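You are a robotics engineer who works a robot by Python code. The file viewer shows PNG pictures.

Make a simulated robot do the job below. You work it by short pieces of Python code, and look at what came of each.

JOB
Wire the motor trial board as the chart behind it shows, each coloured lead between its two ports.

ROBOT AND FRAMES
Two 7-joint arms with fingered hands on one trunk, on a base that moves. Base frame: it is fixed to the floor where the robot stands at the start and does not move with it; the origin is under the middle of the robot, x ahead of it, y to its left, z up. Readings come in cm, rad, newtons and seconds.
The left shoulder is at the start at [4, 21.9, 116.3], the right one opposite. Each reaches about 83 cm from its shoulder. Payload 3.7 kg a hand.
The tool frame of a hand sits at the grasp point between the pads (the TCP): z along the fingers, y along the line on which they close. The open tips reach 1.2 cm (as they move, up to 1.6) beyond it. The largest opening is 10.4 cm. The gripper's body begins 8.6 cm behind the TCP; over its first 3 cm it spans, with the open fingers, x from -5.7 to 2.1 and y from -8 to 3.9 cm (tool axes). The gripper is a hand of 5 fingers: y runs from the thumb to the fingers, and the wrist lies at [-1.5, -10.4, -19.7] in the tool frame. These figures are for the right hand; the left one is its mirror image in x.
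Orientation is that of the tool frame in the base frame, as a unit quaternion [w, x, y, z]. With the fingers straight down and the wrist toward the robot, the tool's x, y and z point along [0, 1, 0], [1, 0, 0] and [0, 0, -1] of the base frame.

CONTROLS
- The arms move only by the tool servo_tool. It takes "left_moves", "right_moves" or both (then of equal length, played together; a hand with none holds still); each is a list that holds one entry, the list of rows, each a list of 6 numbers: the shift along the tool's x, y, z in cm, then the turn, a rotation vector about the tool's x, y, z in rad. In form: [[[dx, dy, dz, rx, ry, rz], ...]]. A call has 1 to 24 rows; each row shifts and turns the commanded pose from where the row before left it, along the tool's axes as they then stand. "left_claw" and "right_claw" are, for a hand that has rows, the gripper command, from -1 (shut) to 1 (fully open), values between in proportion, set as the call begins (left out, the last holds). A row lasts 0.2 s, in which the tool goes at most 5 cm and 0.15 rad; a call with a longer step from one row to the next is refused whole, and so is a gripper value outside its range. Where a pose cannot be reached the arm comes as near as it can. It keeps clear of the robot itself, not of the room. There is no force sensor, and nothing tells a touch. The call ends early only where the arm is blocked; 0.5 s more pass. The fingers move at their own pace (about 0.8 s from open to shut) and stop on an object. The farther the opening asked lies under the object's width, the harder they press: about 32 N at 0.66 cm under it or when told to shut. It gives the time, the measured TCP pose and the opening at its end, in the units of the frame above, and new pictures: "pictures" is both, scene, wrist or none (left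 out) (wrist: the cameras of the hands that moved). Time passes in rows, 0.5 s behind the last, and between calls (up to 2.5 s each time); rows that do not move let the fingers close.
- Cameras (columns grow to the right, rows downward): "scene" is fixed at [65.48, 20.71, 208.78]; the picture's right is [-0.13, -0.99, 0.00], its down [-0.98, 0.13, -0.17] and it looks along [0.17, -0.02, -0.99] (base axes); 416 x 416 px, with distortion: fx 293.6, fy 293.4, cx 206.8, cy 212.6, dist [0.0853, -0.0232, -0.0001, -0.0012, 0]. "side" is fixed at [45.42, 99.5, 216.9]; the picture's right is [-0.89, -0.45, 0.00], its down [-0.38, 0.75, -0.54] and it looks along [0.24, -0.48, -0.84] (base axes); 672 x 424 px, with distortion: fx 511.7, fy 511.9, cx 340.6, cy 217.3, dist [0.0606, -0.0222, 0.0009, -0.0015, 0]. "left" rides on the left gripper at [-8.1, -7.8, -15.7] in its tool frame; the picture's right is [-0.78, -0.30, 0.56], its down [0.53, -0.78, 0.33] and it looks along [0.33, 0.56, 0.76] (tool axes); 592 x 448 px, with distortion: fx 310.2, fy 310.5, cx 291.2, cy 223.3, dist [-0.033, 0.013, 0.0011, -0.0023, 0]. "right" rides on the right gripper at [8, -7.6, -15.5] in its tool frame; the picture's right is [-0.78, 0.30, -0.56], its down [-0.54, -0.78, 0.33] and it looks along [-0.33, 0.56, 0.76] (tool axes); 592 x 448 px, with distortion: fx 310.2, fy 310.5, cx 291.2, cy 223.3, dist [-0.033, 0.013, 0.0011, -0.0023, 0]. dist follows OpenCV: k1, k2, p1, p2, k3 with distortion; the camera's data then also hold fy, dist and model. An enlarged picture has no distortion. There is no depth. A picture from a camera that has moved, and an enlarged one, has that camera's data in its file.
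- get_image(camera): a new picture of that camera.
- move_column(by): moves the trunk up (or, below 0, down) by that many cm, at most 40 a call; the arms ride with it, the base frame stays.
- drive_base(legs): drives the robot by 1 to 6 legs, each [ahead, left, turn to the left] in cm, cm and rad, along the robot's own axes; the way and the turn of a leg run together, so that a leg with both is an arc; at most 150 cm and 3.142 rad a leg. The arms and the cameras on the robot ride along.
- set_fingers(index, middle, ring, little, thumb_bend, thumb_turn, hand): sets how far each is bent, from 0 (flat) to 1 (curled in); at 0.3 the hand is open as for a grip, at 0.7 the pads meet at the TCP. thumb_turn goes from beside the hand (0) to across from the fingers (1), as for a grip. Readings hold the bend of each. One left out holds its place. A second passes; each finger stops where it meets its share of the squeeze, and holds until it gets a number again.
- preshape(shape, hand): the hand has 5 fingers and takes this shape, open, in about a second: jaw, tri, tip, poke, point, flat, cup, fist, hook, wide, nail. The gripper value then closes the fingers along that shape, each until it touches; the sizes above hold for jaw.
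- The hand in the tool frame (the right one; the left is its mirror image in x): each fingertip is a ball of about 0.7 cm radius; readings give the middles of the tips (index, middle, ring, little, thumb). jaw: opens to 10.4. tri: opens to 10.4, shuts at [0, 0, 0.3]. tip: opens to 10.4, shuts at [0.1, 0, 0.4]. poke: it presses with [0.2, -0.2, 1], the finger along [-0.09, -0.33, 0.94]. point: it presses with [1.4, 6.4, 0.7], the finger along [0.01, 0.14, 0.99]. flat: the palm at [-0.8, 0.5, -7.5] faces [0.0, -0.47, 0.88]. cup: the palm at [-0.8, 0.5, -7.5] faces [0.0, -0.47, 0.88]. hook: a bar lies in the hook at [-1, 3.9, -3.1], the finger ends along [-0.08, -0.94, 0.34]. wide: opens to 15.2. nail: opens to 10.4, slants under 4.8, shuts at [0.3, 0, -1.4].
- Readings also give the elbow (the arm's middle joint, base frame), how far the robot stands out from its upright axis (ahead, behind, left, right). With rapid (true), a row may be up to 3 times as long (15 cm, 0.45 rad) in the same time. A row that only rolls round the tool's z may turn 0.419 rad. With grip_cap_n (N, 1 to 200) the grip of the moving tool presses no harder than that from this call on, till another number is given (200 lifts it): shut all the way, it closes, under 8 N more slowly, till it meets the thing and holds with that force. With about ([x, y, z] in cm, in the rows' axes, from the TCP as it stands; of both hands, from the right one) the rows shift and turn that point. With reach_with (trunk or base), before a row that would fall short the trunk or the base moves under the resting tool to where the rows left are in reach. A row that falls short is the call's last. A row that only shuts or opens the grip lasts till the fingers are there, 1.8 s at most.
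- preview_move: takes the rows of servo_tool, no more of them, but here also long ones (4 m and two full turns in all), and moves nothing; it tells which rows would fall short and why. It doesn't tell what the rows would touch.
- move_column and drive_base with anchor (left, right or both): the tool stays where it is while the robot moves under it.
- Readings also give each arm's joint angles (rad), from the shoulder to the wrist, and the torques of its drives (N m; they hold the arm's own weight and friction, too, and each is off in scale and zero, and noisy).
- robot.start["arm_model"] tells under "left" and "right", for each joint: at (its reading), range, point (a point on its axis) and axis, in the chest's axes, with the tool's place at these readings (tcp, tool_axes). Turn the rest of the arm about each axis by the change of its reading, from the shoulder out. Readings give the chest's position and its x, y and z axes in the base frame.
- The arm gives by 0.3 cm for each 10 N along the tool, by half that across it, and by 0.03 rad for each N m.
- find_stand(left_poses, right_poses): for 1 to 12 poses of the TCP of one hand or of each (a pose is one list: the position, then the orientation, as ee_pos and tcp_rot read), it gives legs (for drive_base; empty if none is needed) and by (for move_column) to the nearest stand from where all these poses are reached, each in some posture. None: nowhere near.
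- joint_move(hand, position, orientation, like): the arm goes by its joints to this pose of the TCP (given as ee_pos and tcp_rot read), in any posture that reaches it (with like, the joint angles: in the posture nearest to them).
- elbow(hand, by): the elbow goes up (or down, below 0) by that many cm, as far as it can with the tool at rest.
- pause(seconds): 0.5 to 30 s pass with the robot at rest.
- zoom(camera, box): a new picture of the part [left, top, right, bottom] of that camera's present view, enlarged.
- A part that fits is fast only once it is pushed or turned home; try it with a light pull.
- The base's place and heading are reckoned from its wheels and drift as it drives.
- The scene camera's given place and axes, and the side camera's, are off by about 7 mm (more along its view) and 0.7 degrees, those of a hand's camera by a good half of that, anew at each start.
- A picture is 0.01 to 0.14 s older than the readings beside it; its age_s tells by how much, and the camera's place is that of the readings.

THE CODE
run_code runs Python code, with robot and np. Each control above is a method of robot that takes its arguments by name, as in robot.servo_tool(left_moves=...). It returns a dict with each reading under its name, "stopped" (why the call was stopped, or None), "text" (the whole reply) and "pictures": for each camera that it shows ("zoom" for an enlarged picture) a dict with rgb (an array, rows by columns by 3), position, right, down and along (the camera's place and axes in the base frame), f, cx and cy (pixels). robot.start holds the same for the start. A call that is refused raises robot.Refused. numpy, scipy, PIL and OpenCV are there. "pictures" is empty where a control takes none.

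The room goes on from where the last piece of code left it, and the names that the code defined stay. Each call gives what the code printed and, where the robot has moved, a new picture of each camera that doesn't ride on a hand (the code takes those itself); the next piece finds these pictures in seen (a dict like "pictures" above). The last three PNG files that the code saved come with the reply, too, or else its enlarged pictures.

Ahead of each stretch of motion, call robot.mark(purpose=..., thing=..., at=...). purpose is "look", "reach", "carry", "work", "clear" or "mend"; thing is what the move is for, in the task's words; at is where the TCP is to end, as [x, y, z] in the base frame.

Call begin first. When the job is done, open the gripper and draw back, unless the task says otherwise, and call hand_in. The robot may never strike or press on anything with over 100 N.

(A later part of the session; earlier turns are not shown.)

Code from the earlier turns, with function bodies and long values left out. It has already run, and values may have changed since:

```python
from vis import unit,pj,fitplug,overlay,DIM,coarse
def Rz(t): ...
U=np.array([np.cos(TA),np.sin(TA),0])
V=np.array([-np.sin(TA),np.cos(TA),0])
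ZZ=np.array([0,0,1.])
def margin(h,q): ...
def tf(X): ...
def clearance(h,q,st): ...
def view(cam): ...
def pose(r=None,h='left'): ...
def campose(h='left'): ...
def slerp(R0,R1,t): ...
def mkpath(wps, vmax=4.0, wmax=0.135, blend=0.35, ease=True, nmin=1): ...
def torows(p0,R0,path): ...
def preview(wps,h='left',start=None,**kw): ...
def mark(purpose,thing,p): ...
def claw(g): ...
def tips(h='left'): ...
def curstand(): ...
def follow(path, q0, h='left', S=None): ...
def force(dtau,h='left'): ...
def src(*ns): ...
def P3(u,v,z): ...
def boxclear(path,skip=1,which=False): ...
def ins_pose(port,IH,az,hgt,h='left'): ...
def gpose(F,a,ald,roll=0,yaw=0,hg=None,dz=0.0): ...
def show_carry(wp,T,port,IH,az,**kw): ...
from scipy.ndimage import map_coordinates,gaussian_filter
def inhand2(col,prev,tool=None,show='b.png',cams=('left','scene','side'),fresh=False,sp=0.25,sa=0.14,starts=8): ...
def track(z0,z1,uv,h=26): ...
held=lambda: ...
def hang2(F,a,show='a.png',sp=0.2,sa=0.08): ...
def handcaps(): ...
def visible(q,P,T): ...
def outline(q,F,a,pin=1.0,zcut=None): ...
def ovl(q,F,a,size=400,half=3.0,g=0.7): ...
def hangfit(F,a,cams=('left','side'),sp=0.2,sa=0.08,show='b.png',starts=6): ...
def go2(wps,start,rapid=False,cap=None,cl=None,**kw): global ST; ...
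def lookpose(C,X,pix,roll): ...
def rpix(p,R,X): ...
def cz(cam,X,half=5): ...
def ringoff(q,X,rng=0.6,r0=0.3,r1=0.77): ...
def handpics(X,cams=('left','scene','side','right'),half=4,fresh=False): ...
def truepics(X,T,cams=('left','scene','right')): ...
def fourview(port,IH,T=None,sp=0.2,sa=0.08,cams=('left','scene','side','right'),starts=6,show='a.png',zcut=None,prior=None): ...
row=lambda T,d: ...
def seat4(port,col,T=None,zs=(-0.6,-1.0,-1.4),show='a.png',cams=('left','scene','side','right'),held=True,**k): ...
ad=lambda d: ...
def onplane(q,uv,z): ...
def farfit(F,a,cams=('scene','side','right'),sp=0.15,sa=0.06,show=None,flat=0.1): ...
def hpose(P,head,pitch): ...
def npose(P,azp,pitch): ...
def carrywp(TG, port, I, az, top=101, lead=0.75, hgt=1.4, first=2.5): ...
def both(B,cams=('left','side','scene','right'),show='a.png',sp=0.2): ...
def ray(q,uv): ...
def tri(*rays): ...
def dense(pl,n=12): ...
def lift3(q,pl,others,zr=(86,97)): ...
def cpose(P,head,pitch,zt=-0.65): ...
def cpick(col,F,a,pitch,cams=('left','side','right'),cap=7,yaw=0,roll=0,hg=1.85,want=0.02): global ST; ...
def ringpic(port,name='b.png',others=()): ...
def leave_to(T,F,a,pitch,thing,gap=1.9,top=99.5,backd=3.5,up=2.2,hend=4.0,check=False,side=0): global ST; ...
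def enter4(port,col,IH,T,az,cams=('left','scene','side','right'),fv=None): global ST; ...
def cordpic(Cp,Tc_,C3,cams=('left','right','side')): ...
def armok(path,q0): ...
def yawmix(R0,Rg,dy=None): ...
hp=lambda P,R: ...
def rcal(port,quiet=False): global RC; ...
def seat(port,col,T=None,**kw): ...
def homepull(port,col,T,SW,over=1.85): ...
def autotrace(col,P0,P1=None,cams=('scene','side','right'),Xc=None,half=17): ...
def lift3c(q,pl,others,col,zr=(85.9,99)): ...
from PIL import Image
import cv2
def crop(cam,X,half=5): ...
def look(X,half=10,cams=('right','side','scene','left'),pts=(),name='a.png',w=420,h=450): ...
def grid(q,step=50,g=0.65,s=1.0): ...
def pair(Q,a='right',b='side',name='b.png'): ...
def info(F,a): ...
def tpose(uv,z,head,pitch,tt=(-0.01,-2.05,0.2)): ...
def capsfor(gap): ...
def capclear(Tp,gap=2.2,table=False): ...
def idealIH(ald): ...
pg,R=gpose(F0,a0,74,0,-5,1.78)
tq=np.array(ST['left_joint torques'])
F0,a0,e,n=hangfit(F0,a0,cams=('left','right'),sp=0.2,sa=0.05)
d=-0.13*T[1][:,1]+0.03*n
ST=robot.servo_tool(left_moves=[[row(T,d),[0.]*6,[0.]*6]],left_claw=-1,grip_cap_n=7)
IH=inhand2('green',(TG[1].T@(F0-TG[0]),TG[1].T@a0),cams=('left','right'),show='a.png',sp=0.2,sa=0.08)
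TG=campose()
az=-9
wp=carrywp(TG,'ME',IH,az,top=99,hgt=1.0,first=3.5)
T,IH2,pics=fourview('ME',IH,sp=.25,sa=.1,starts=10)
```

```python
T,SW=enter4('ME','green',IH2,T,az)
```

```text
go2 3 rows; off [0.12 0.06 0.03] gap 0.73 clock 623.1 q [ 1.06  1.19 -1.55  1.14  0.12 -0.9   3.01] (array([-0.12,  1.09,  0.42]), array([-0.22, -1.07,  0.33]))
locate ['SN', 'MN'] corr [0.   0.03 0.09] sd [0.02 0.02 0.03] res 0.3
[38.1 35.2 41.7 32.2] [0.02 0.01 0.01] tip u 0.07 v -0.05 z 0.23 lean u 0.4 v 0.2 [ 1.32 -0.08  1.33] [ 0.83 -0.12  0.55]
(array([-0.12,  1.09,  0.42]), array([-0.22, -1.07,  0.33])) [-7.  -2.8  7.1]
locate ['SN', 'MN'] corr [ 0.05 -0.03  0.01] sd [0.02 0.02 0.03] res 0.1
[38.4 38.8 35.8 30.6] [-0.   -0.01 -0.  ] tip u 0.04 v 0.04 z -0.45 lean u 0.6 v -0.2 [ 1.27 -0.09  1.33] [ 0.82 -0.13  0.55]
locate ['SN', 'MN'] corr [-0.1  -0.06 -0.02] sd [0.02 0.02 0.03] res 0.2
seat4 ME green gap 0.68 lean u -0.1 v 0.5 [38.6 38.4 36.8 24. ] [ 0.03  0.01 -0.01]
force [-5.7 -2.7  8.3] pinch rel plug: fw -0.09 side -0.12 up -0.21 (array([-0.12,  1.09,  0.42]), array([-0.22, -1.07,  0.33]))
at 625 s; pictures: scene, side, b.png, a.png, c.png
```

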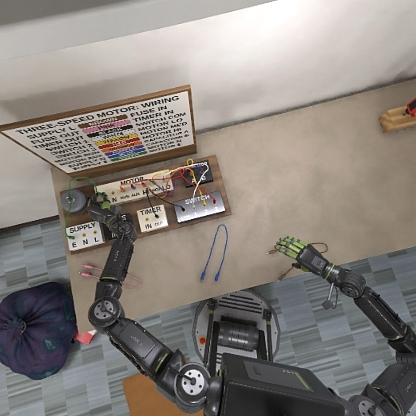

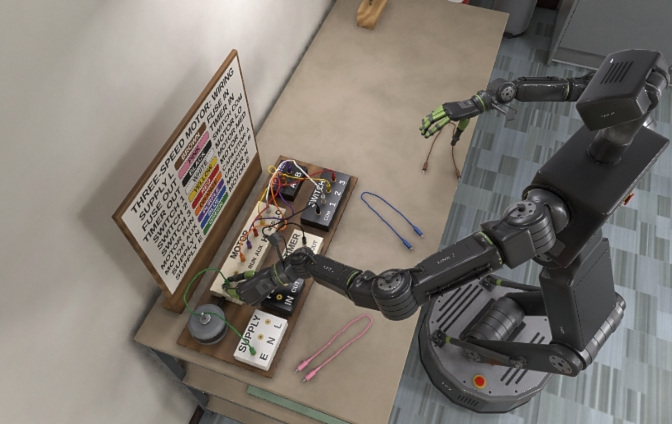

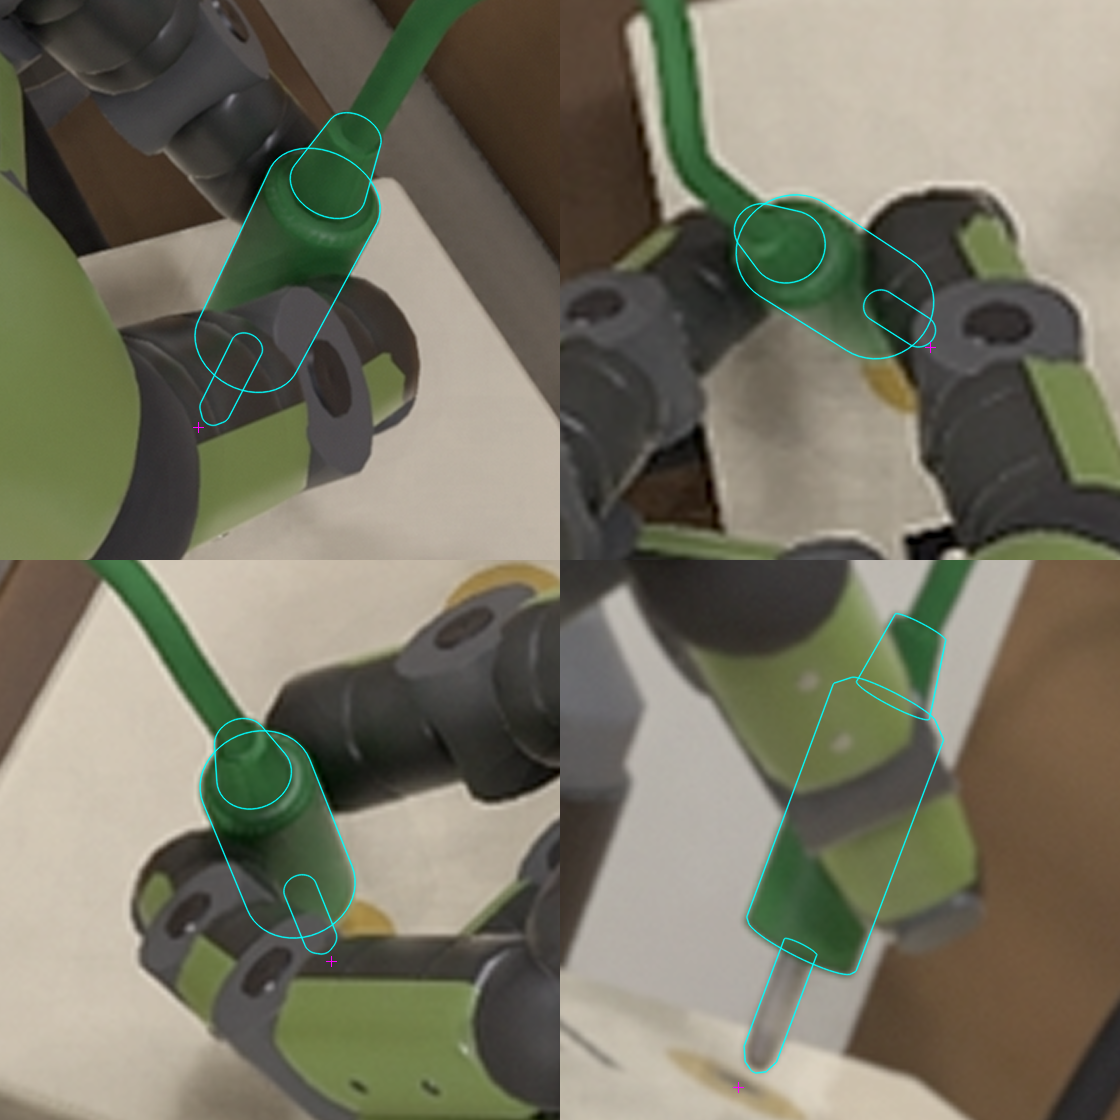

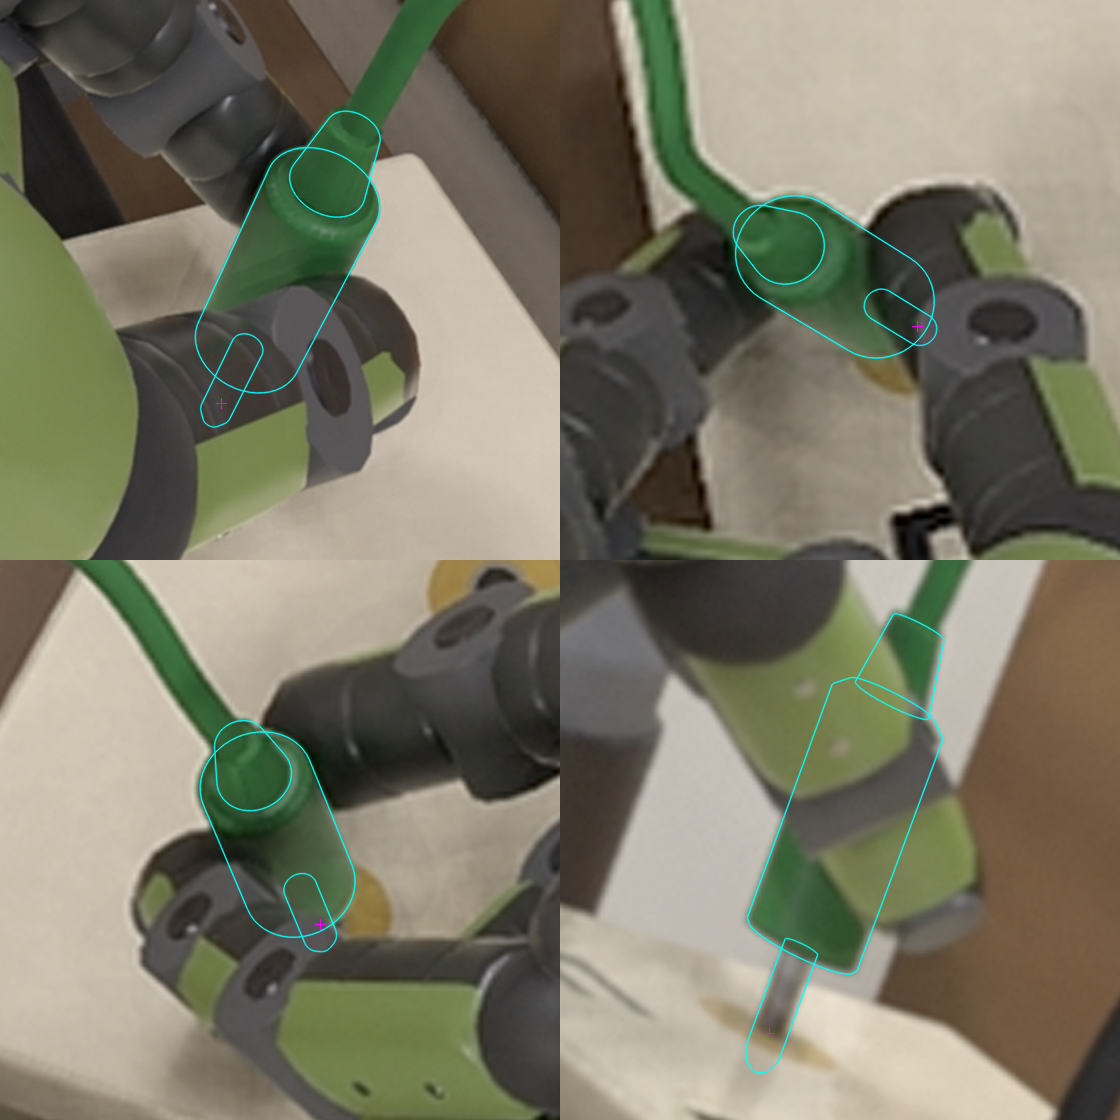

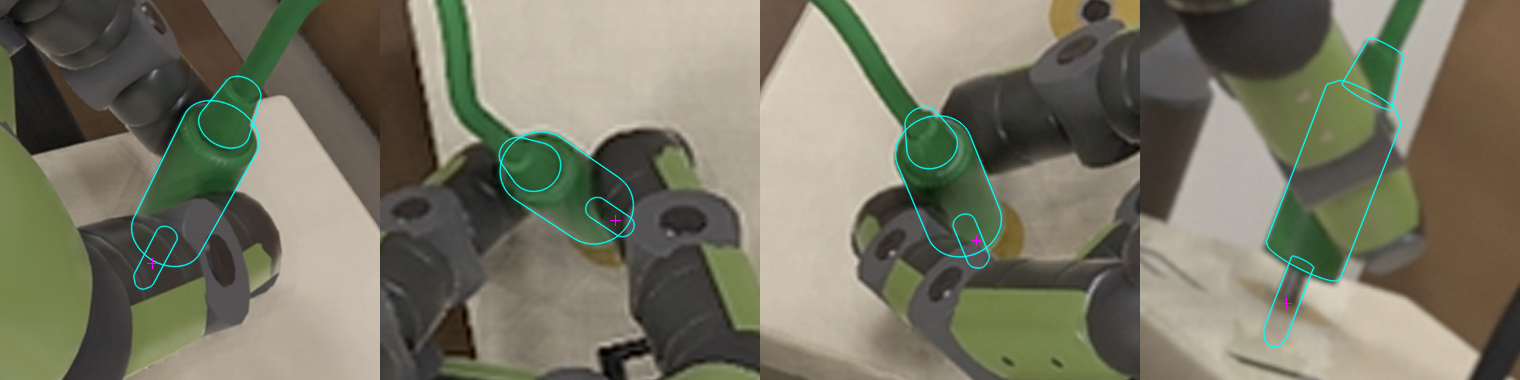

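```python
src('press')
T=homepull('ME','green',T,SW)
```

```text
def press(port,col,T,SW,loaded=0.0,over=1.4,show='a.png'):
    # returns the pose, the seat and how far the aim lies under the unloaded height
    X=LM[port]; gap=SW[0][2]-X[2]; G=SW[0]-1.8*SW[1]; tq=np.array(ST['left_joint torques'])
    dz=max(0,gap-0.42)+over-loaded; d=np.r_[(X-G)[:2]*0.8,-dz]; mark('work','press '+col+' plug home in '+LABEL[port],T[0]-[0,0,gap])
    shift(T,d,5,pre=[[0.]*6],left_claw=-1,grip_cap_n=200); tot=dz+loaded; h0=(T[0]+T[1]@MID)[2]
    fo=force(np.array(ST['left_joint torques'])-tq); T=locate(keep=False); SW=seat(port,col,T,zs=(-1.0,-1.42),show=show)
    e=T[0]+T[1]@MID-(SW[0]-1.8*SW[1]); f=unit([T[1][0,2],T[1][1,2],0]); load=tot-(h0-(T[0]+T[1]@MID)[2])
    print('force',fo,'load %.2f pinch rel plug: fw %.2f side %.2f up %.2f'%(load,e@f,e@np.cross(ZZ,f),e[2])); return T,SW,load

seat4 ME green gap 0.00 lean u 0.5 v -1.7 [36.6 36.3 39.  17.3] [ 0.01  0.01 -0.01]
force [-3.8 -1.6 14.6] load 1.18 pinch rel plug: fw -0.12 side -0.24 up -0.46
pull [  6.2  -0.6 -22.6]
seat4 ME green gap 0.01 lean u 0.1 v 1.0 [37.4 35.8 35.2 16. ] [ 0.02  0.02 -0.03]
at 627 s; pictures: scene, side, a.png, b.png
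```

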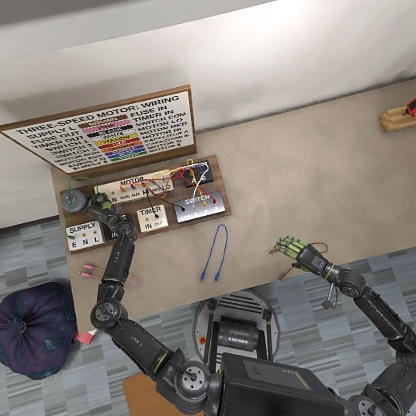

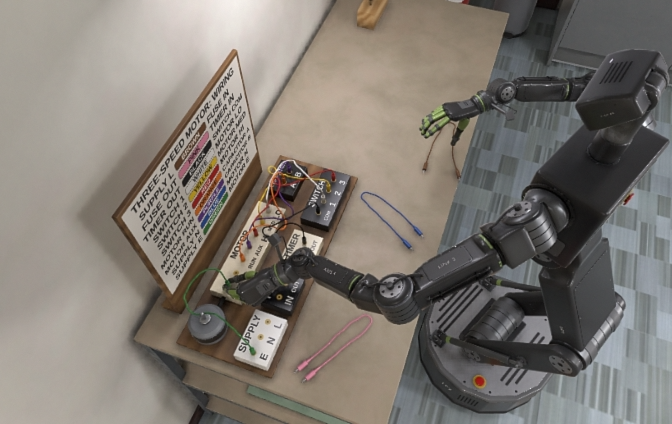

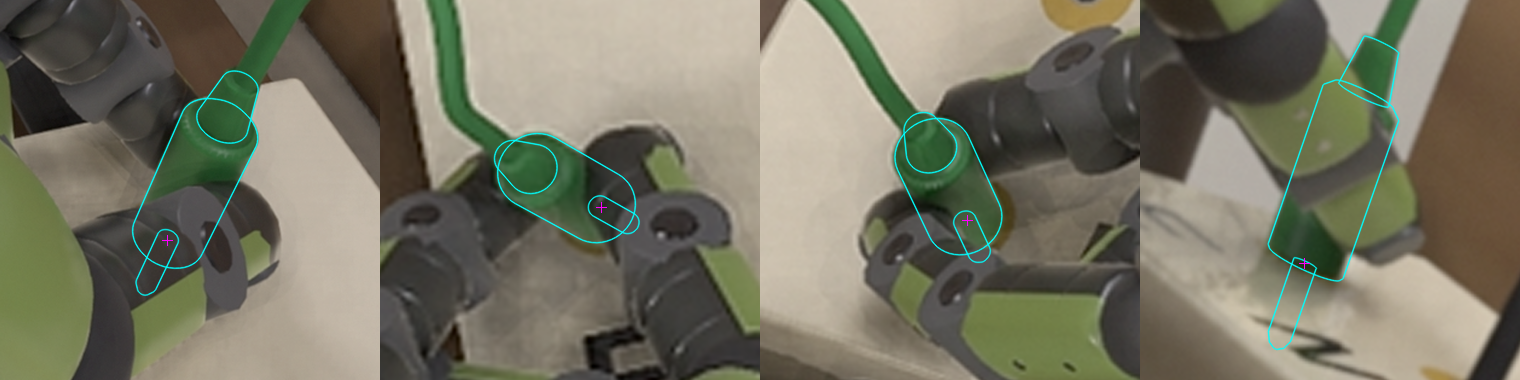

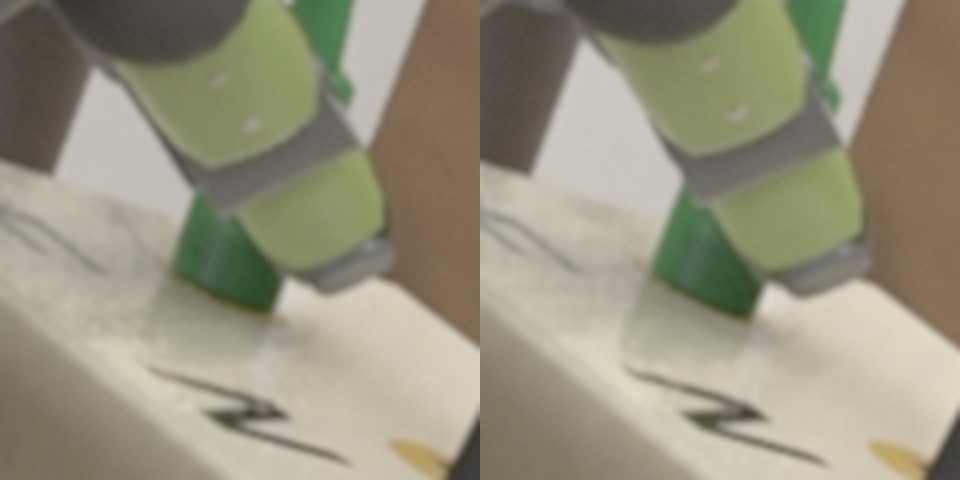

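```python
for c in ('scene','side','right'): view(c)
Xc=P3(66,9,86.4); Q={c:cz(c,Xc,16) for c in ('scene','side')}; print(pair(Q,'scene','side','a.png'))
print(curstand(), tf(np.array(ST['left_elbow'])) if 'left_elbow' in ST else [k for k in ST.keys()])
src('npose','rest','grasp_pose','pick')
```

```text
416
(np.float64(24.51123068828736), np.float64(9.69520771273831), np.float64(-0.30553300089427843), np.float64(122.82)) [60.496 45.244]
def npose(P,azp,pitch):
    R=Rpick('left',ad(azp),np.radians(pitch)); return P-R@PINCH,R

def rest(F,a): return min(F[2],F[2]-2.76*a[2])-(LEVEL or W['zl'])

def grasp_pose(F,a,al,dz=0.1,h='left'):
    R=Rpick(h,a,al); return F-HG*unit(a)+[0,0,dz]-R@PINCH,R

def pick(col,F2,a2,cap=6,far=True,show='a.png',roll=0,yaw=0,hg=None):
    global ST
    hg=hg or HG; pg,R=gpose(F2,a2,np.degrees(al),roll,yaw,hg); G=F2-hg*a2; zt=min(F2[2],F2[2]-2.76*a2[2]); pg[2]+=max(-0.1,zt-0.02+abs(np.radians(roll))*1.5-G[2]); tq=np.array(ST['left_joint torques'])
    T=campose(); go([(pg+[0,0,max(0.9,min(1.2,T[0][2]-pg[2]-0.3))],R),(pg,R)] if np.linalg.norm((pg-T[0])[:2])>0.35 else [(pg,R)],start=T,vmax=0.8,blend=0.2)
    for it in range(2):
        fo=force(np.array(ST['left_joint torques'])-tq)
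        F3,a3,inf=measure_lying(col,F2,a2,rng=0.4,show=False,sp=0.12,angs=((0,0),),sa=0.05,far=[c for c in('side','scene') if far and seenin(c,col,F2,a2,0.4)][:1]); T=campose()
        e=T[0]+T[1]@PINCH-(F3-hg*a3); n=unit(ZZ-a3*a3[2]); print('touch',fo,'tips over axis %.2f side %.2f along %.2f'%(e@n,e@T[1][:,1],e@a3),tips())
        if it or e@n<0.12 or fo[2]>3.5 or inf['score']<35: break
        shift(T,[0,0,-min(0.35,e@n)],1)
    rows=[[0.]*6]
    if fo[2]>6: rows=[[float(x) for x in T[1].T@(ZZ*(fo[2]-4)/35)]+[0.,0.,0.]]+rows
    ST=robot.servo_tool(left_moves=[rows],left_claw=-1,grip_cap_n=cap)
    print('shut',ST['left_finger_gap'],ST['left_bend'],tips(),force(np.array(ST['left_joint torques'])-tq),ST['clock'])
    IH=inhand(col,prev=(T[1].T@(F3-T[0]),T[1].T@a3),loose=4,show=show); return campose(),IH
at 627 s; pictures: a.png
```

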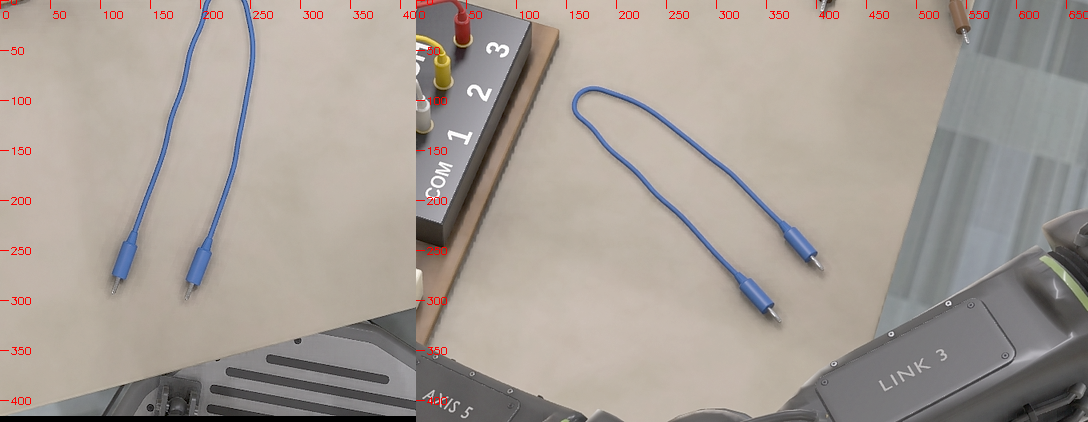

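```python
BL=[]; ims=[]
for f_,r_ in (((118,279),(130,242)),((194,285),(205,248))):
    F_=onplane(Q['scene'],f_,86.48); a_=unit(F_-onplane(Q['scene'],r_,86.48)); F_,a_,im=farfit(F_,a_,flat=0.03); BL.append((F_,a_)); ims.append(im)
Image.fromarray(np.vstack(ims)).save('a.png')
def edgepts(q,vs,z=85.9,u0=55):
    out=[]; G=cv2.GaussianBlur(q['rgb'].astype(np.float32),(0,0),1.0)
    for v_ in vs:
        us=np.arange(u0-1.5,u0+1.5,0.02); uv=pj(q,np.array([P3(u_,v_,z) for u_ in us])); I=np.stack([map_coordinates(G[...,c],uv[:,::-1].T,order=1) for c in range(3)],1); g_=np.abs(np.gradient(I,axis=0)).sum(1); out.append(round(us[g_.argmax()],2))
    return out
for c in ('scene','side'):
    for v_ in (0,12,24):
        q=cz(c,P3(55,v_,85.9),5); print(c,v_,edgepts(q,[v_-3,v_,v_+3]))
q=cz('side',P3(55,0,85.9),6); Image.fromarray(q['rgb']).save('b.png')
```

```text
farfit u,v [62.59 16.8 ] rest 0.02 az 146.2 tilt 0.4 [58.  63.7 48.7]
farfit u,v [60.76 11.47] rest 0.03 az 144.3 tilt 0.7 [58.3 63.6 47.6]
scene 0 [np.float64(54.66), np.float64(54.68), np.float64(54.72)]
scene 12 [np.float64(54.76), np.float64(54.8), np.float64(54.7)]
scene 24 [np.float64(54.74), np.float64(54.78), np.float64(54.76)]
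side 0 [np.float64(54.64), np.float64(54.68), np.float64(54.66)]
side 12 [np.float64(54.78), np.float64(54.78), np.float64(53.5)]
side 24 [np.float64(53.72), np.float64(55.7), np.float64(55.4)]
at 627 s; pictures: a.png, b.png
```

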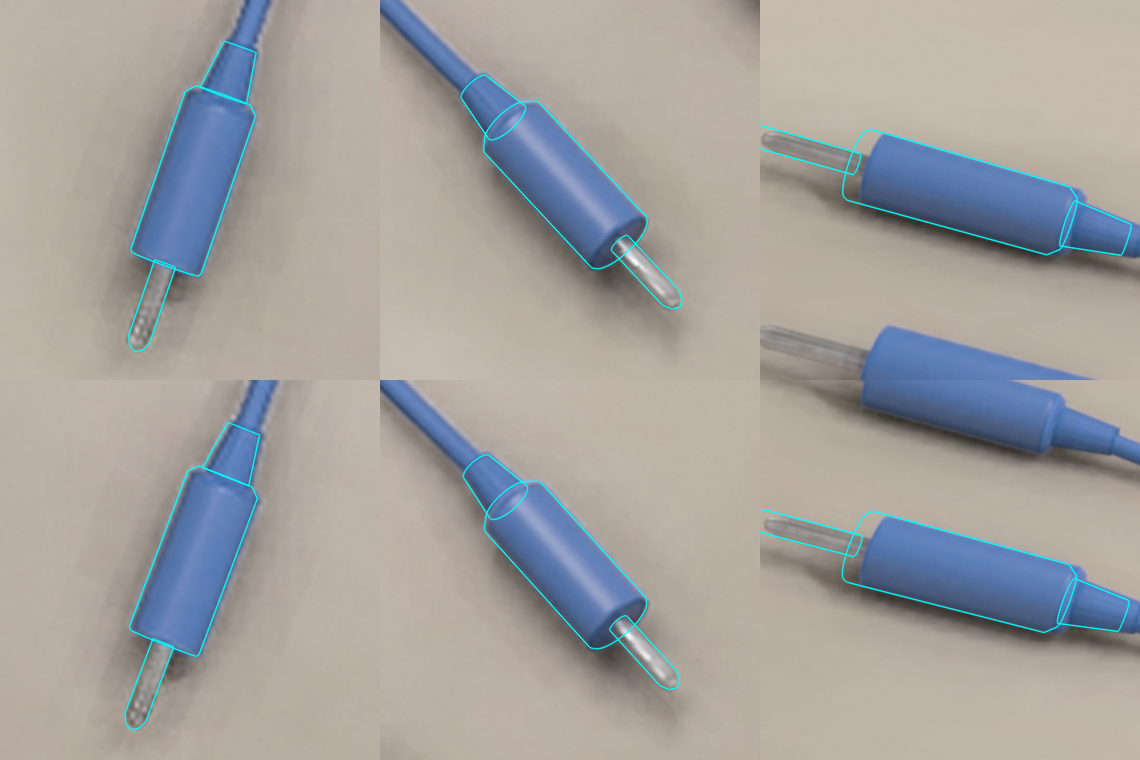

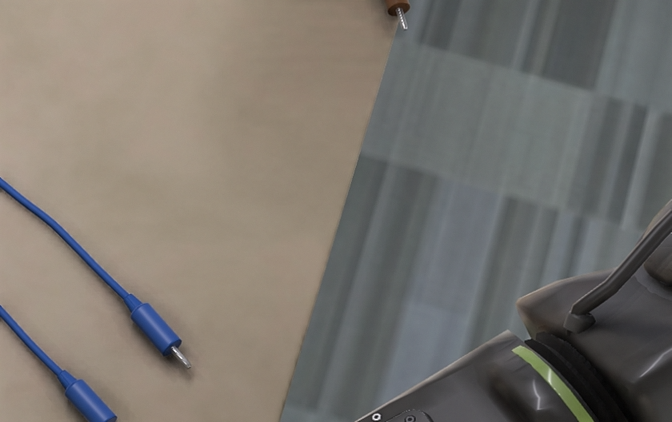

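```python
FL,aL=BL[0]
T=campose(); q0=ST['left_joint angles']
for pitch in (52,60):
    TGf=gpose(FL,aL,pitch,dz=0.3); f=unit([T[1][0,2],T[1][1,2],0]); p1=T[0]-3.5*f+[0,0,2.6]; mix=yawmix(T[1],TGf[1]); m=(p1+TGf[0])/2+3*V; m[2]=101
    wp=[(p1,T[1]),(m,mix(0.4,0.5)),(TGf[0]+[0,0,7],mix(0.9,0.93)),(TGf[0]+[0,0,3],TGf[1])]
    Fe=P3(52.2,17.5,86.48); ae=ad(175); Te=gpose(Fe,ae,pitch,dz=0.3)
    path=mkpath([T]+wp,vmax=4); s,q1=armok(path,q0); print(pitch,len(path),s,q1.round(2))
    s,q2=armok(mkpath([wp[-1],TGf,Te],vmax=2),q1); print('  drag',s,q2.round(2))
    for tl in (0,20,40,60):
        a_=ad(175)*np.cos(np.radians(tl))-ZZ*np.sin(np.radians(tl)); Tp=gpose(P3(54.6,17.3,86.4)+2.6*a_,a_,50+tl); s,q3=armok(mkpath([Te,Tp]),q2); print('  tilt',tl,s,q3.round(2))
    print(preview(wp+[TGf,Te],start=T)['text'][:300])
print('right tcp',tf(pose(h='right')[0]),[ (tf(pose(h='right')[0]+pose(h='right')[1]@np.array(t)).round(1)) for t in ST['right_fingertips']] if 'right_fingertips' in ST else list(ST.keys()))
```

```text
52 17 e 0.00 mg 0.03 ac 3.6@0/17 [ 1.57  0.51 -2.13  1.79  1.66 -1.89  2.47]
  drag e 0.00 mg 0.05 ac 12.2@7/8 [ 1.48  0.64 -2.15  1.96  1.87 -1.66  2.95]
  tilt 0 e 0.00 mg 0.08 ac 11.5@0/1 [ 1.46  0.64 -2.15  1.93  1.89 -1.66  2.92]
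  tilt 20 e 0.17 mg 0.03 ac 11.8@1/4 [ 1.79  0.42 -2.54  2.03  1.95 -1.28  2.97]
  tilt 40 e 0.46 mg 0.03 ac 11.8@1/6 [ 1.84  0.48 -2.54  2.04  1.84 -1.28  2.97]
  tilt 60 e 0.59 mg 0.03 ac -5.0@8/9 [-0.54 -0.22 -0.47  2.38 -1.2  -1.88  1.92]
every row is in reach
left fingertips at the last pose, as now bent (base frame): [[51.2, 24.6, 86.7], [54.3, 23.3, 92.1], [53.4, 23.2, 93.7], [52.8, 22.9, 94.9], [51.3, 22.7, 86.9]]
60 16 e 0.00 mg 0.03 ac 3.7@0/16 [ 1.56  0.57 -2.08  1.91  1.56 -1.88  2.6 ]
  drag e 0.02 mg 0.03 ac 11.7@6/8 [ 1.78  0.41 -2.54  2.04  2.01 -1.29  2.97]
  tilt 0 e 0.00 mg 0.07 ac 11.5@1/2 [ 1.67  0.48 -2.45  1.93  2.05 -1.43  2.82]
  tilt 20 e 0.17 mg 0.03 ac 11.8@0/2 [ 1.79  0.42 -2.54  2.03  1.95 -1.28  2.97]
  tilt 40 e 0.46 mg 0.03 ac 11.8@0/5 [ 1.84  0.48 -2.54  2.04  1.84 -1.28  2.97]
  tilt 60 e 0.59 mg 0.03 ac -5.0@7/8 [-0.55 -0.22 -0.46  2.38 -1.2  -1.87  1.92]
every row is in reach
left fingertips at the last pose, as now bent (base frame): [[51.2, 24.6, 86.7], [53.5, 23.3, 92.5], [52.4, 23.1, 94.0], [51.7, 22.9, 95.1], [51.4, 22.7, 86.9]]
right tcp [ 63.694 -15.33 ] [array([ 67.5, -12.1]), array([ 68.6, -13.3]), array([ 69.6, -14.9]), array([ 69.7, -17. ]), array([ 59.6, -18. ])]
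at 627 s; pictures: scene, side
```

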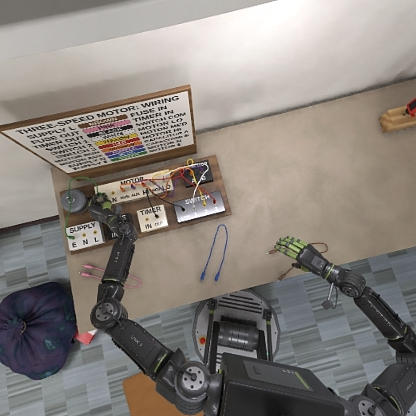

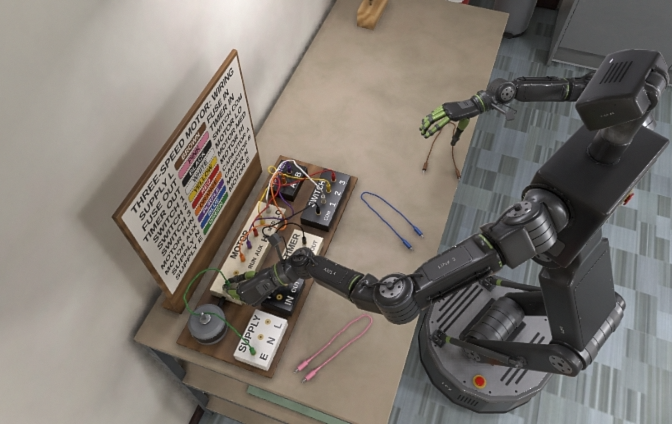

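```python
TGf=gpose(FL,aL,55,dz=0.3); qf=np.array([1.57,0.51,-2.13,1.79,1.66,-1.89,2.47])
def edgeplug(v_,az_,tl): 
    a_=ad(az_)*np.cos(np.radians(tl))-ZZ*np.sin(np.radians(tl)); return P3(54.6,v_,86.4)+2.6*a_,a_
for v_ in (5,17,28,40,50):
    for az_ in (155,168,180):
        Te=gpose(*edgeplug(v_,az_,0),55,dz=0.3); qs,e=follow(mkpath([TGf,Te],vmax=3),qf); q2=qs[-1]; out=['drag %.2f'%e]
        for tl in (0,20,40,60,80):
            Tp=gpose(*edgeplug(v_,az_,tl),50+tl); qs,e=follow(mkpath([Te,Tp]),q2); out.append('%d: e%.2f mg%.2f ac%.0f'%(tl,e,margin('left',qs[-1]),clearance('left',qs[-1],curstand())))
        print(v_,az_,' | '.join(out))
print(robot.start['arm_model']['left']['joints'][0] if 'joints' in robot.start['arm_model']['left'] else robot.start['arm_model']['left'].keys())
```

```text
5 155 drag 0.00 | 0: e0.00 mg0.22 ac9 | 20: e0.00 mg0.03 ac5 | 40: e0.27 mg0.03 ac2 | 60: e0.55 mg0.03 ac0 | 80: e0.83 mg0.03 ac-2
5 168 drag 0.00 | 0: e0.00 mg0.14 ac10 | 20: e0.03 mg0.03 ac6 | 40: e0.32 mg0.03 ac4 | 60: e0.58 mg0.03 ac-0 | 80: e0.85 mg0.03 ac-2
5 180 drag 0.00 | 0: e0.00 mg0.12 ac10 | 20: e0.08 mg0.03 ac7 | 40: e0.38 mg0.03 ac6 | 60: e0.63 mg0.03 ac-1 | 80: e0.88 mg0.03 ac-2
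17 155 drag 0.00 | 0: e0.00 mg0.18 ac11 | 20: e0.13 mg0.03 ac10 | 40: e0.36 mg0.03 ac7 | 60: e0.35 mg0.03 ac-3 | 80: e0.28 mg0.10 ac-6
17 168 drag 0.00 | 0: e0.00 mg0.13 ac11 | 20: e0.15 mg0.03 ac11 | 40: e0.44 mg0.03 ac12 | 60: e0.58 mg0.09 ac-3 | 80: e0.53 mg0.17 ac-6
17 180 drag 0.00 | 0: e0.00 mg0.13 ac11 | 20: e0.18 mg0.03 ac12 | 40: e0.48 mg0.03 ac12 | 60: e0.77 mg0.03 ac14 | 80: e0.78 mg0.23 ac-5
28 155 drag 0.00 | 0: e0.00 mg0.20 ac11 | 20: e0.00 mg0.03 ac9 | 40: e0.13 mg0.03 ac7 | 60: e0.18 mg0.03 ac1 | 80: e0.19 mg0.03 ac3
28 168 drag 0.00 | 0: e0.00 mg0.22 ac11 | 20: e0.04 mg0.03 ac12 | 40: e0.15 mg0.03 ac9 | 60: e0.19 mg0.03 ac0 | 80: e0.20 mg0.03 ac0
28 180 drag 0.00 | 0: e0.00 mg0.18 ac11 | 20: e0.09 mg0.03 ac14 | 40: e0.20 mg0.03 ac11 | 60: e0.23 mg0.03 ac-1 | 80: e0.24 mg0.05 ac-2
40 155 drag 0.00 | 0: e0.00 mg0.12 ac11 | 20: e0.00 mg0.04 ac14 | 40: e0.11 mg0.03 ac13 | 60: e0.13 mg0.03 ac15 | 80: e0.24 mg0.03 ac15
40 168 drag 0.00 | 0: e0.00 mg0.16 ac11 | 20: e0.00 mg0.11 ac14 | 40: e0.08 mg0.03 ac13 | 60: e0.18 mg0.03 ac14 | 80: e0.30 mg0.03 ac15
40 180 drag 0.00 | 0: e0.00 mg0.19 ac11 | 20: e0.00 mg0.18 ac14 | 40: e0.05 mg0.03 ac15 | 60: e0.22 mg0.03 ac14 | 80: e0.35 mg0.03 ac16
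50 155 drag 0.00 | 0: e0.00 mg0.25 ac11 | 20: e0.00 mg0.17 ac14 | 40: e0.00 mg0.10 ac16 | 60: e0.00 mg0.07 ac15 | 80: e0.12 mg0.03 ac13
50 168 drag 0.00 | 0: e0.00 mg0.24 ac11 | 20: e0.00 mg0.23 ac14 | 40: e0.00 mg0.11 ac15 | 60: e0.00 mg0.07 ac16 | 80: e0.13 mg0.03 ac13
50 180 drag 0.00 | 0: e0.00 mg0.25 ac11 | 20: e0.00 mg0.30 ac14 | 40: e0.00 mg0.13 ac15 | 60: e0.00 mg0.04 ac15 | 80: e0.15 mg0.03 ac13
dict_keys(['at', 'range', 'point', 'axis', 'slides', 'tcp', 'tool_axes'])
at 627 s; pictures: none, as the robot has not moved
```

```python
def flatcord(col,X,half=13,cam='scene',z=86.08):
    q=cz(cam,X,half); m=colmask(q['rgb'],col)>0; ij=np.argwhere(m); return q,ij
qS=cz('scene',P3(72,10,86.1),13); Image.fromarray(grid(qS,s=2)).save('a.png')
def ridge(q,pts,z=86.08,w=0.5,col='blue'):
    # refine rough pixel points to the cord's middle, across its direction
    P=np.array([onplane(q,p,z) for p in pts]); G=cv2.GaussianBlur(q['rgb'].astype(np.float32),(0,0),1.0); out=[]
    for i,p in enumerate(P):
        d=unit(P[min(i+1,len(P)-1)]-P[max(i-1,0)]); n_=np.cross(ZZ,d); s=np.arange(-w,w+0.001,0.02); uv=pj(q,p+s[:,None]*n_)
        I=np.stack([map_coordinates(G[...,c],uv[:,::-1].T,order=1) for c in range(3)],1); I=I/I.sum(1,keepdims=True); w_=np.linalg.norm(I-(I[0]+I[-1])/2,axis=1); w_=np.maximum(w_-0.3*w_.max(),0); out.append(p+n_*(w_@s)/w_.sum())
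    return np.array(out)
RS=ridge(Q['scene'],[(210,232),(218,212),(226,190),(234,165),(239,135),(244,100),(249,65),(250,35)]); print(np.array([tf(p) for p in RS]).round(2))
LS=ridge(Q['scene'],[(136,226),(144,205),(153,182),(163,155),(171,125),(182,90),(188,55),(198,20)]); print(np.array([tf(p) for p in LS]).round(2))
```

```text
[[64.    9.07]
 [65.35  8.13]
 [66.84  7.12]
 [68.54  6.04]
 [70.67  5.05]
 [73.15  3.84]
 [75.68  2.67]
 [77.97  2.05]]
[[65.91 14.55]
 [67.33 13.58]
 [68.87 12.48]
 [70.69 11.23]
 [72.81 10.1 ]
 [75.2   8.51]
 [77.67  7.24]
 [80.05  5.6 ]]
at 627 s; pictures: a.png
```

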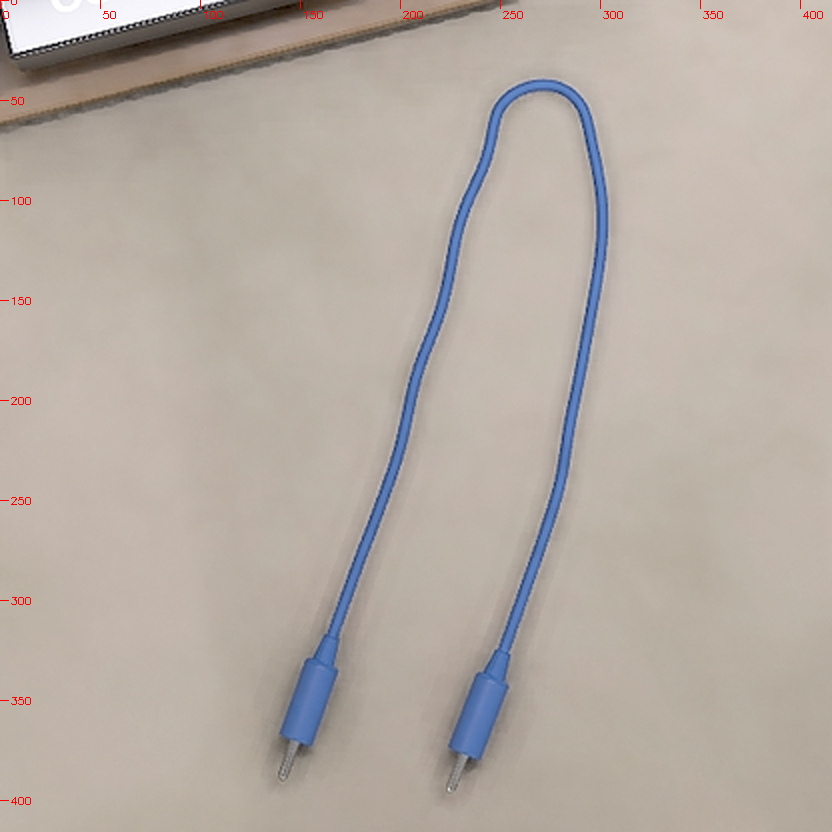

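```python
T=campose(); q0=ST['left_joint angles']
TGf=gpose(FL,aL,58,dz=0.3); f=unit([T[1][0,2],T[1][1,2],0]); p1=T[0]-3.5*f+[0,0,2.8]; mix=yawmix(T[1],TGf[1]); m=P3(85,38,102)
wp=[(p1,T[1]),(m,mix(0.35,0.42)),(TGf[0]+P3(2,2,8),mix(0.88,0.9)),(TGf[0]+[0,0,2.6],TGf[1])]
path=mkpath([T]+wp,vmax=4); print(len(path),armok(path,q0),boxclear(path[2:],1,True))
Xc=P3(65.35,8.13,86.48); ac_=ad(178.5); Tx=gpose(Xc+2.0*ac_,ac_,58,dz=0.3)
r=preview(wp+[TGf,Tx],start=T)['text'].split('\n')[0]; print(r); assert r.startswith('every')
mark('reach','blue lead, left plug',TGf[0]); ST=robot.servo_tool(left_moves=[[[0.]*6]+torows(*T,path)],left_claw=claw(1.9),grip_cap_n=200); print(ST['stopped'],ST['clock'],tips(),np.round(ST['left_joint angles'],2))
for c in ('scene','side','right'): view(c)
Image.fromarray(ringpic('ME',None,('SE',))).save('b.png')
(FL,aL),=both([(FL,aL)],cams=('left','side','scene','right')); info(FL,aL)
```

```text
16 ('e 0.00 mg 0.03 ac 3.7@0/16', array([ 1.554,  0.557, -2.09 ,  1.879,  1.577, -1.88 ,  2.571])) (4.0, 13, (10, 7))
every row is in reach
None 632.1 (array([-0.01,  1.68,  0.41]), array([ 0.06, -1.76,  0.24])) [ 1.6   0.55 -2.13  1.89  1.61 -1.85  2.58]
[59.9 52.4 12.8 54.9] [-0.03 -0.13 -0.1 ] [0.05 0.1  0.02] az 146.3 tilt 0.9 rest 0.01
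F [62.65 16.9 ] 86.54 az 146.3 tilt 0.9 rest 0.01 pinch above table 0.61
at 632 s; pictures: scene, side, b.png, a.png
```

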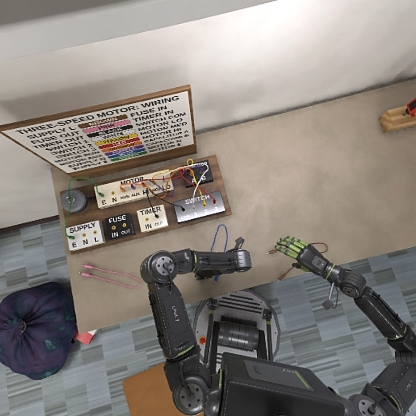

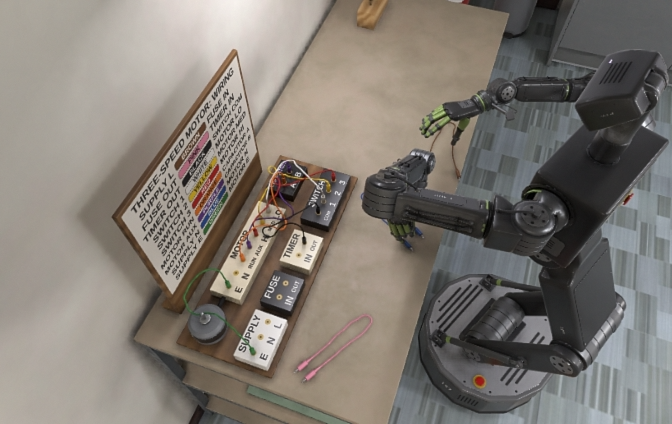

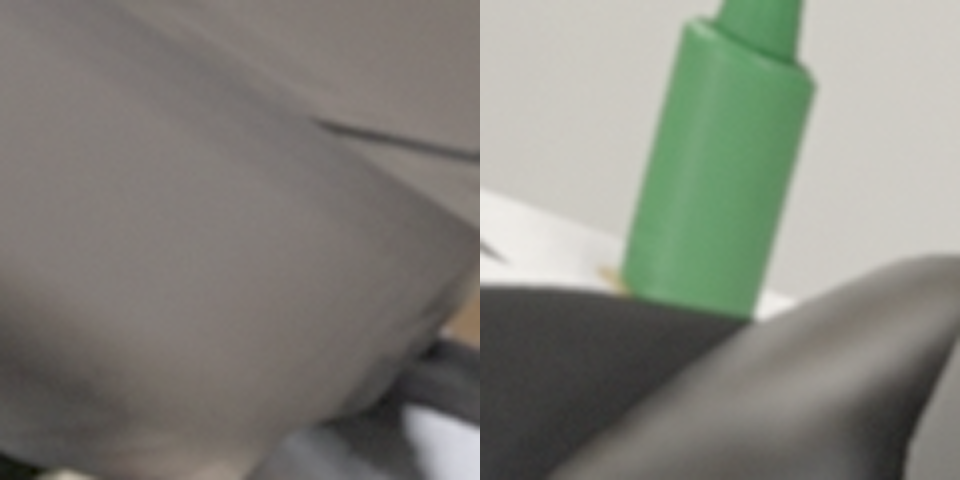

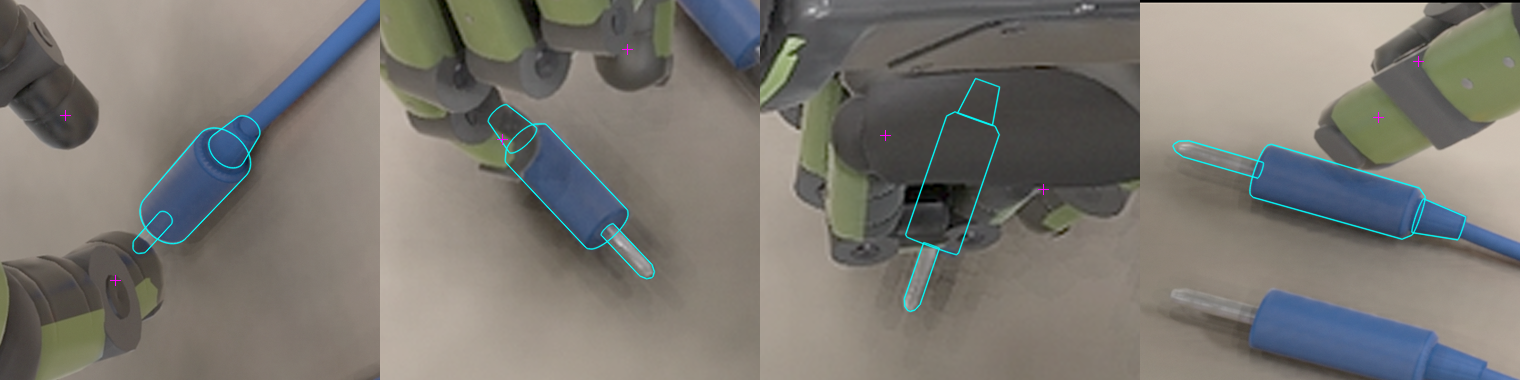

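```python
FL2=FL.copy(); FL2[2]=86.52; aL2=unit([aL[0],aL[1],0])
TGf=gpose(FL2,aL2,58,dz=0.27); T=campose(); tq=np.array(ST['left_joint torques'])
go2([(TGf[0]+[0,0,1.0],TGf[1]),TGf],T,vmax=0.9,blend=0.2); print('force',force(np.array(ST['left_joint torques'])-tq))
for c in ('side','right'): view(c)
F1,a1,e,n=hangfit(FL2,aL2,cams=('left','side','right'),sp=0.15,sa=0.04); info(F1,a1); T=campose(); print([(T[0]+T[1]@t)[2].round(2) for t in tips()])
look(F1-1.5*a1,3,cams=('right','left'),w=600);
```

```text
go2 4 rows; off [-0.26  0.38  0.27] gap 1.88 clock 633.8 q [ 1.54  0.54 -2.15  1.86  1.56 -1.82  2.58] (array([-0.01,  1.68,  0.41]), array([ 0.06, -1.76,  0.24]))
force [ 0.5 -2.   2.5]
hangfit [36.6 45.1 30.8] [-0.02 -0.08 -0.05] rest -0.03 tips inside of axis 0.44 side 0.11 along 0.24 [ 0.86 -0.01  0.52]
F [62.65 16.83] 86.49 az 146.8 tilt 1.1 rest -0.03 pinch above table 0.56
[np.float64(86.86), np.float64(87.03)]
at 634 s; pictures: scene, side, b.png, a.png
```

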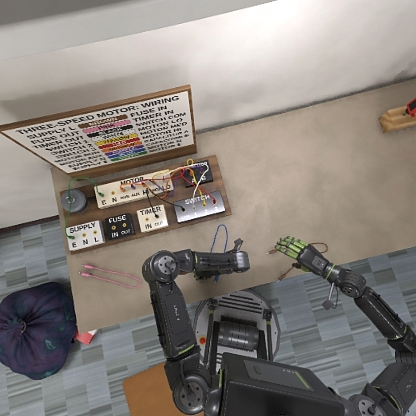

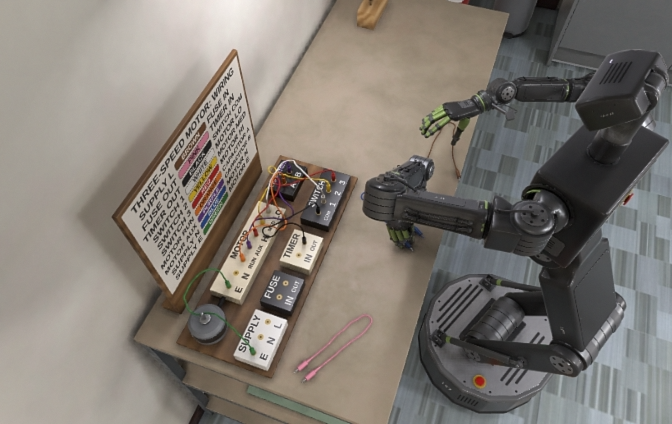

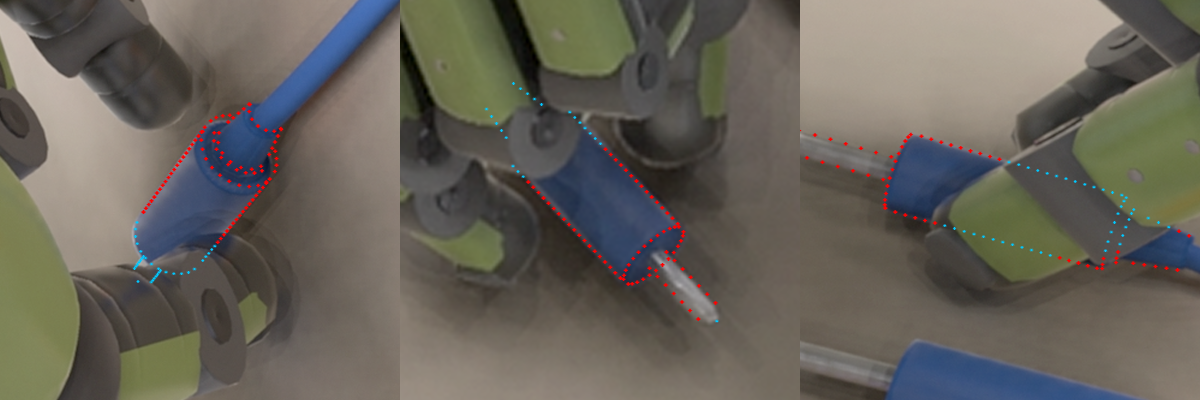

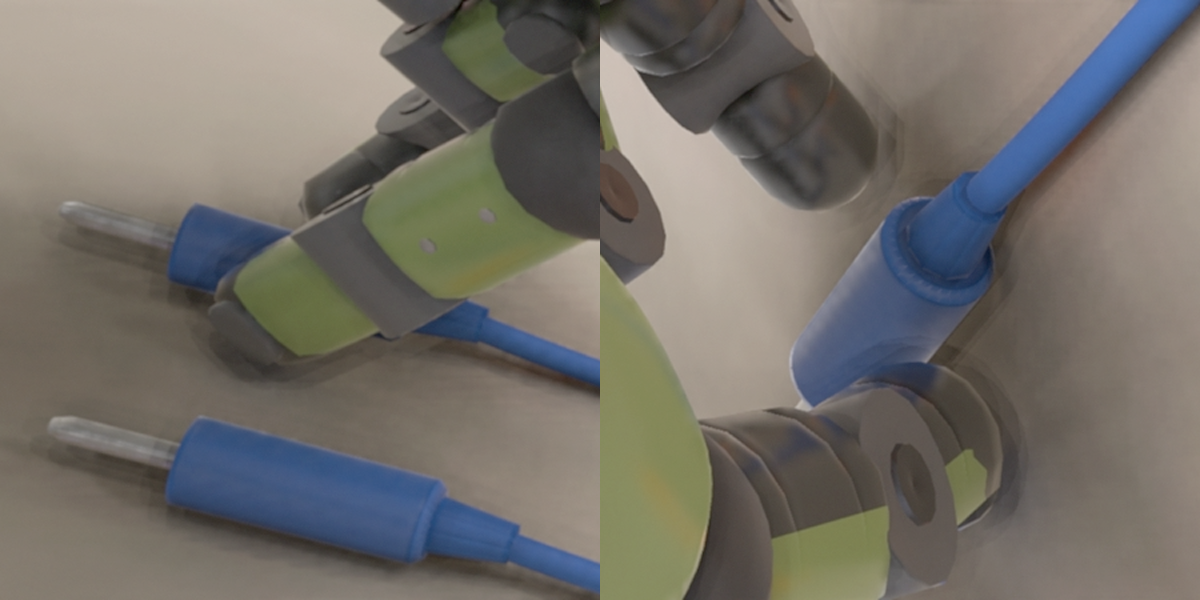

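```python
T=campose(); d=-0.1*ZZ-0.2*a1-0.08*T[1][:,1]
mark('carry','blue plug: rest it on the other strand for a full pinch',Xc+[0,0,0.6])
ST=robot.servo_tool(left_moves=[[row(T,d),[0.]*6]],left_claw=-1,grip_cap_n=5); print('shut',ST['left_finger_gap'],tips())
view('left'); T=campose(); IHf=(T[1].T@(F1-T[0]),T[1].T@a1); print([(T[0]+T[1]@t)[2].round(2) for t in tips()],IHf)
Xc=P3(65.4,8.18,86.5); ac_=ad(178.5); dy=np.radians(178.5)-np.arctan2(a1@V,a1@U); Rx=Rz(dy)@T[1]; Fx=Xc+2.0*ac_+[0,0,0.4]; Tx=(Fx-Rx@IHf[0],Rx)
go2([(T[0]*0.9+Tx[0]*0.1+[0,0,0.9],slerp(T[1],Rx,0.15)),(T[0]*0.12+Tx[0]*0.88+[0,0,1.0],slerp(T[1],Rx,0.9)),Tx],T,vmax=2.2,wmax=0.13)
for c in ('side','right'): view(c)
F1,a1,e,n=hangfit(Fx,Rx@IHf[1],cams=('left','side','right'),sp=0.2,sa=0.07); info(F1,a1); T=campose(); print([(T[0]+T[1]@t)[2].round(2) for t in tips()])
look(F1-1.5*a1,3.5,cams=('right','left','side'),w=520);
```

```text
shut 0.76 (array([-0.04,  1.02,  0.43]), array([-0.01, -1.11,  0.24]))
[np.float64(86.76), np.float64(86.94)] (array([ 1.392, -0.072,  1.647]), array([ 0.856, -0.015,  0.517]))
go2 6 rows; off [-0.1  -0.09  0.13] gap 0.41 clock 636.5 q [ 1.51  0.41 -2.08  1.45  1.95 -1.79  2.76] (array([-0.05,  1.07,  0.46]), array([-0.01, -1.11,  0.24]))
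hangfit [31.  26.8 47.2] [-0.03 -0.08 -0.02] rest 0.23 tips inside of axis 0.38 side 0.01 along -0.05 [ 0.9  -0.    0.43]
F [63.35  8.2 ] 87.05 az 177.9 tilt 7.0 rest 0.23 pinch above table 0.92
[np.float64(87.08), np.float64(87.29)]
at 637 s; pictures: scene, side, b.png, a.png
```

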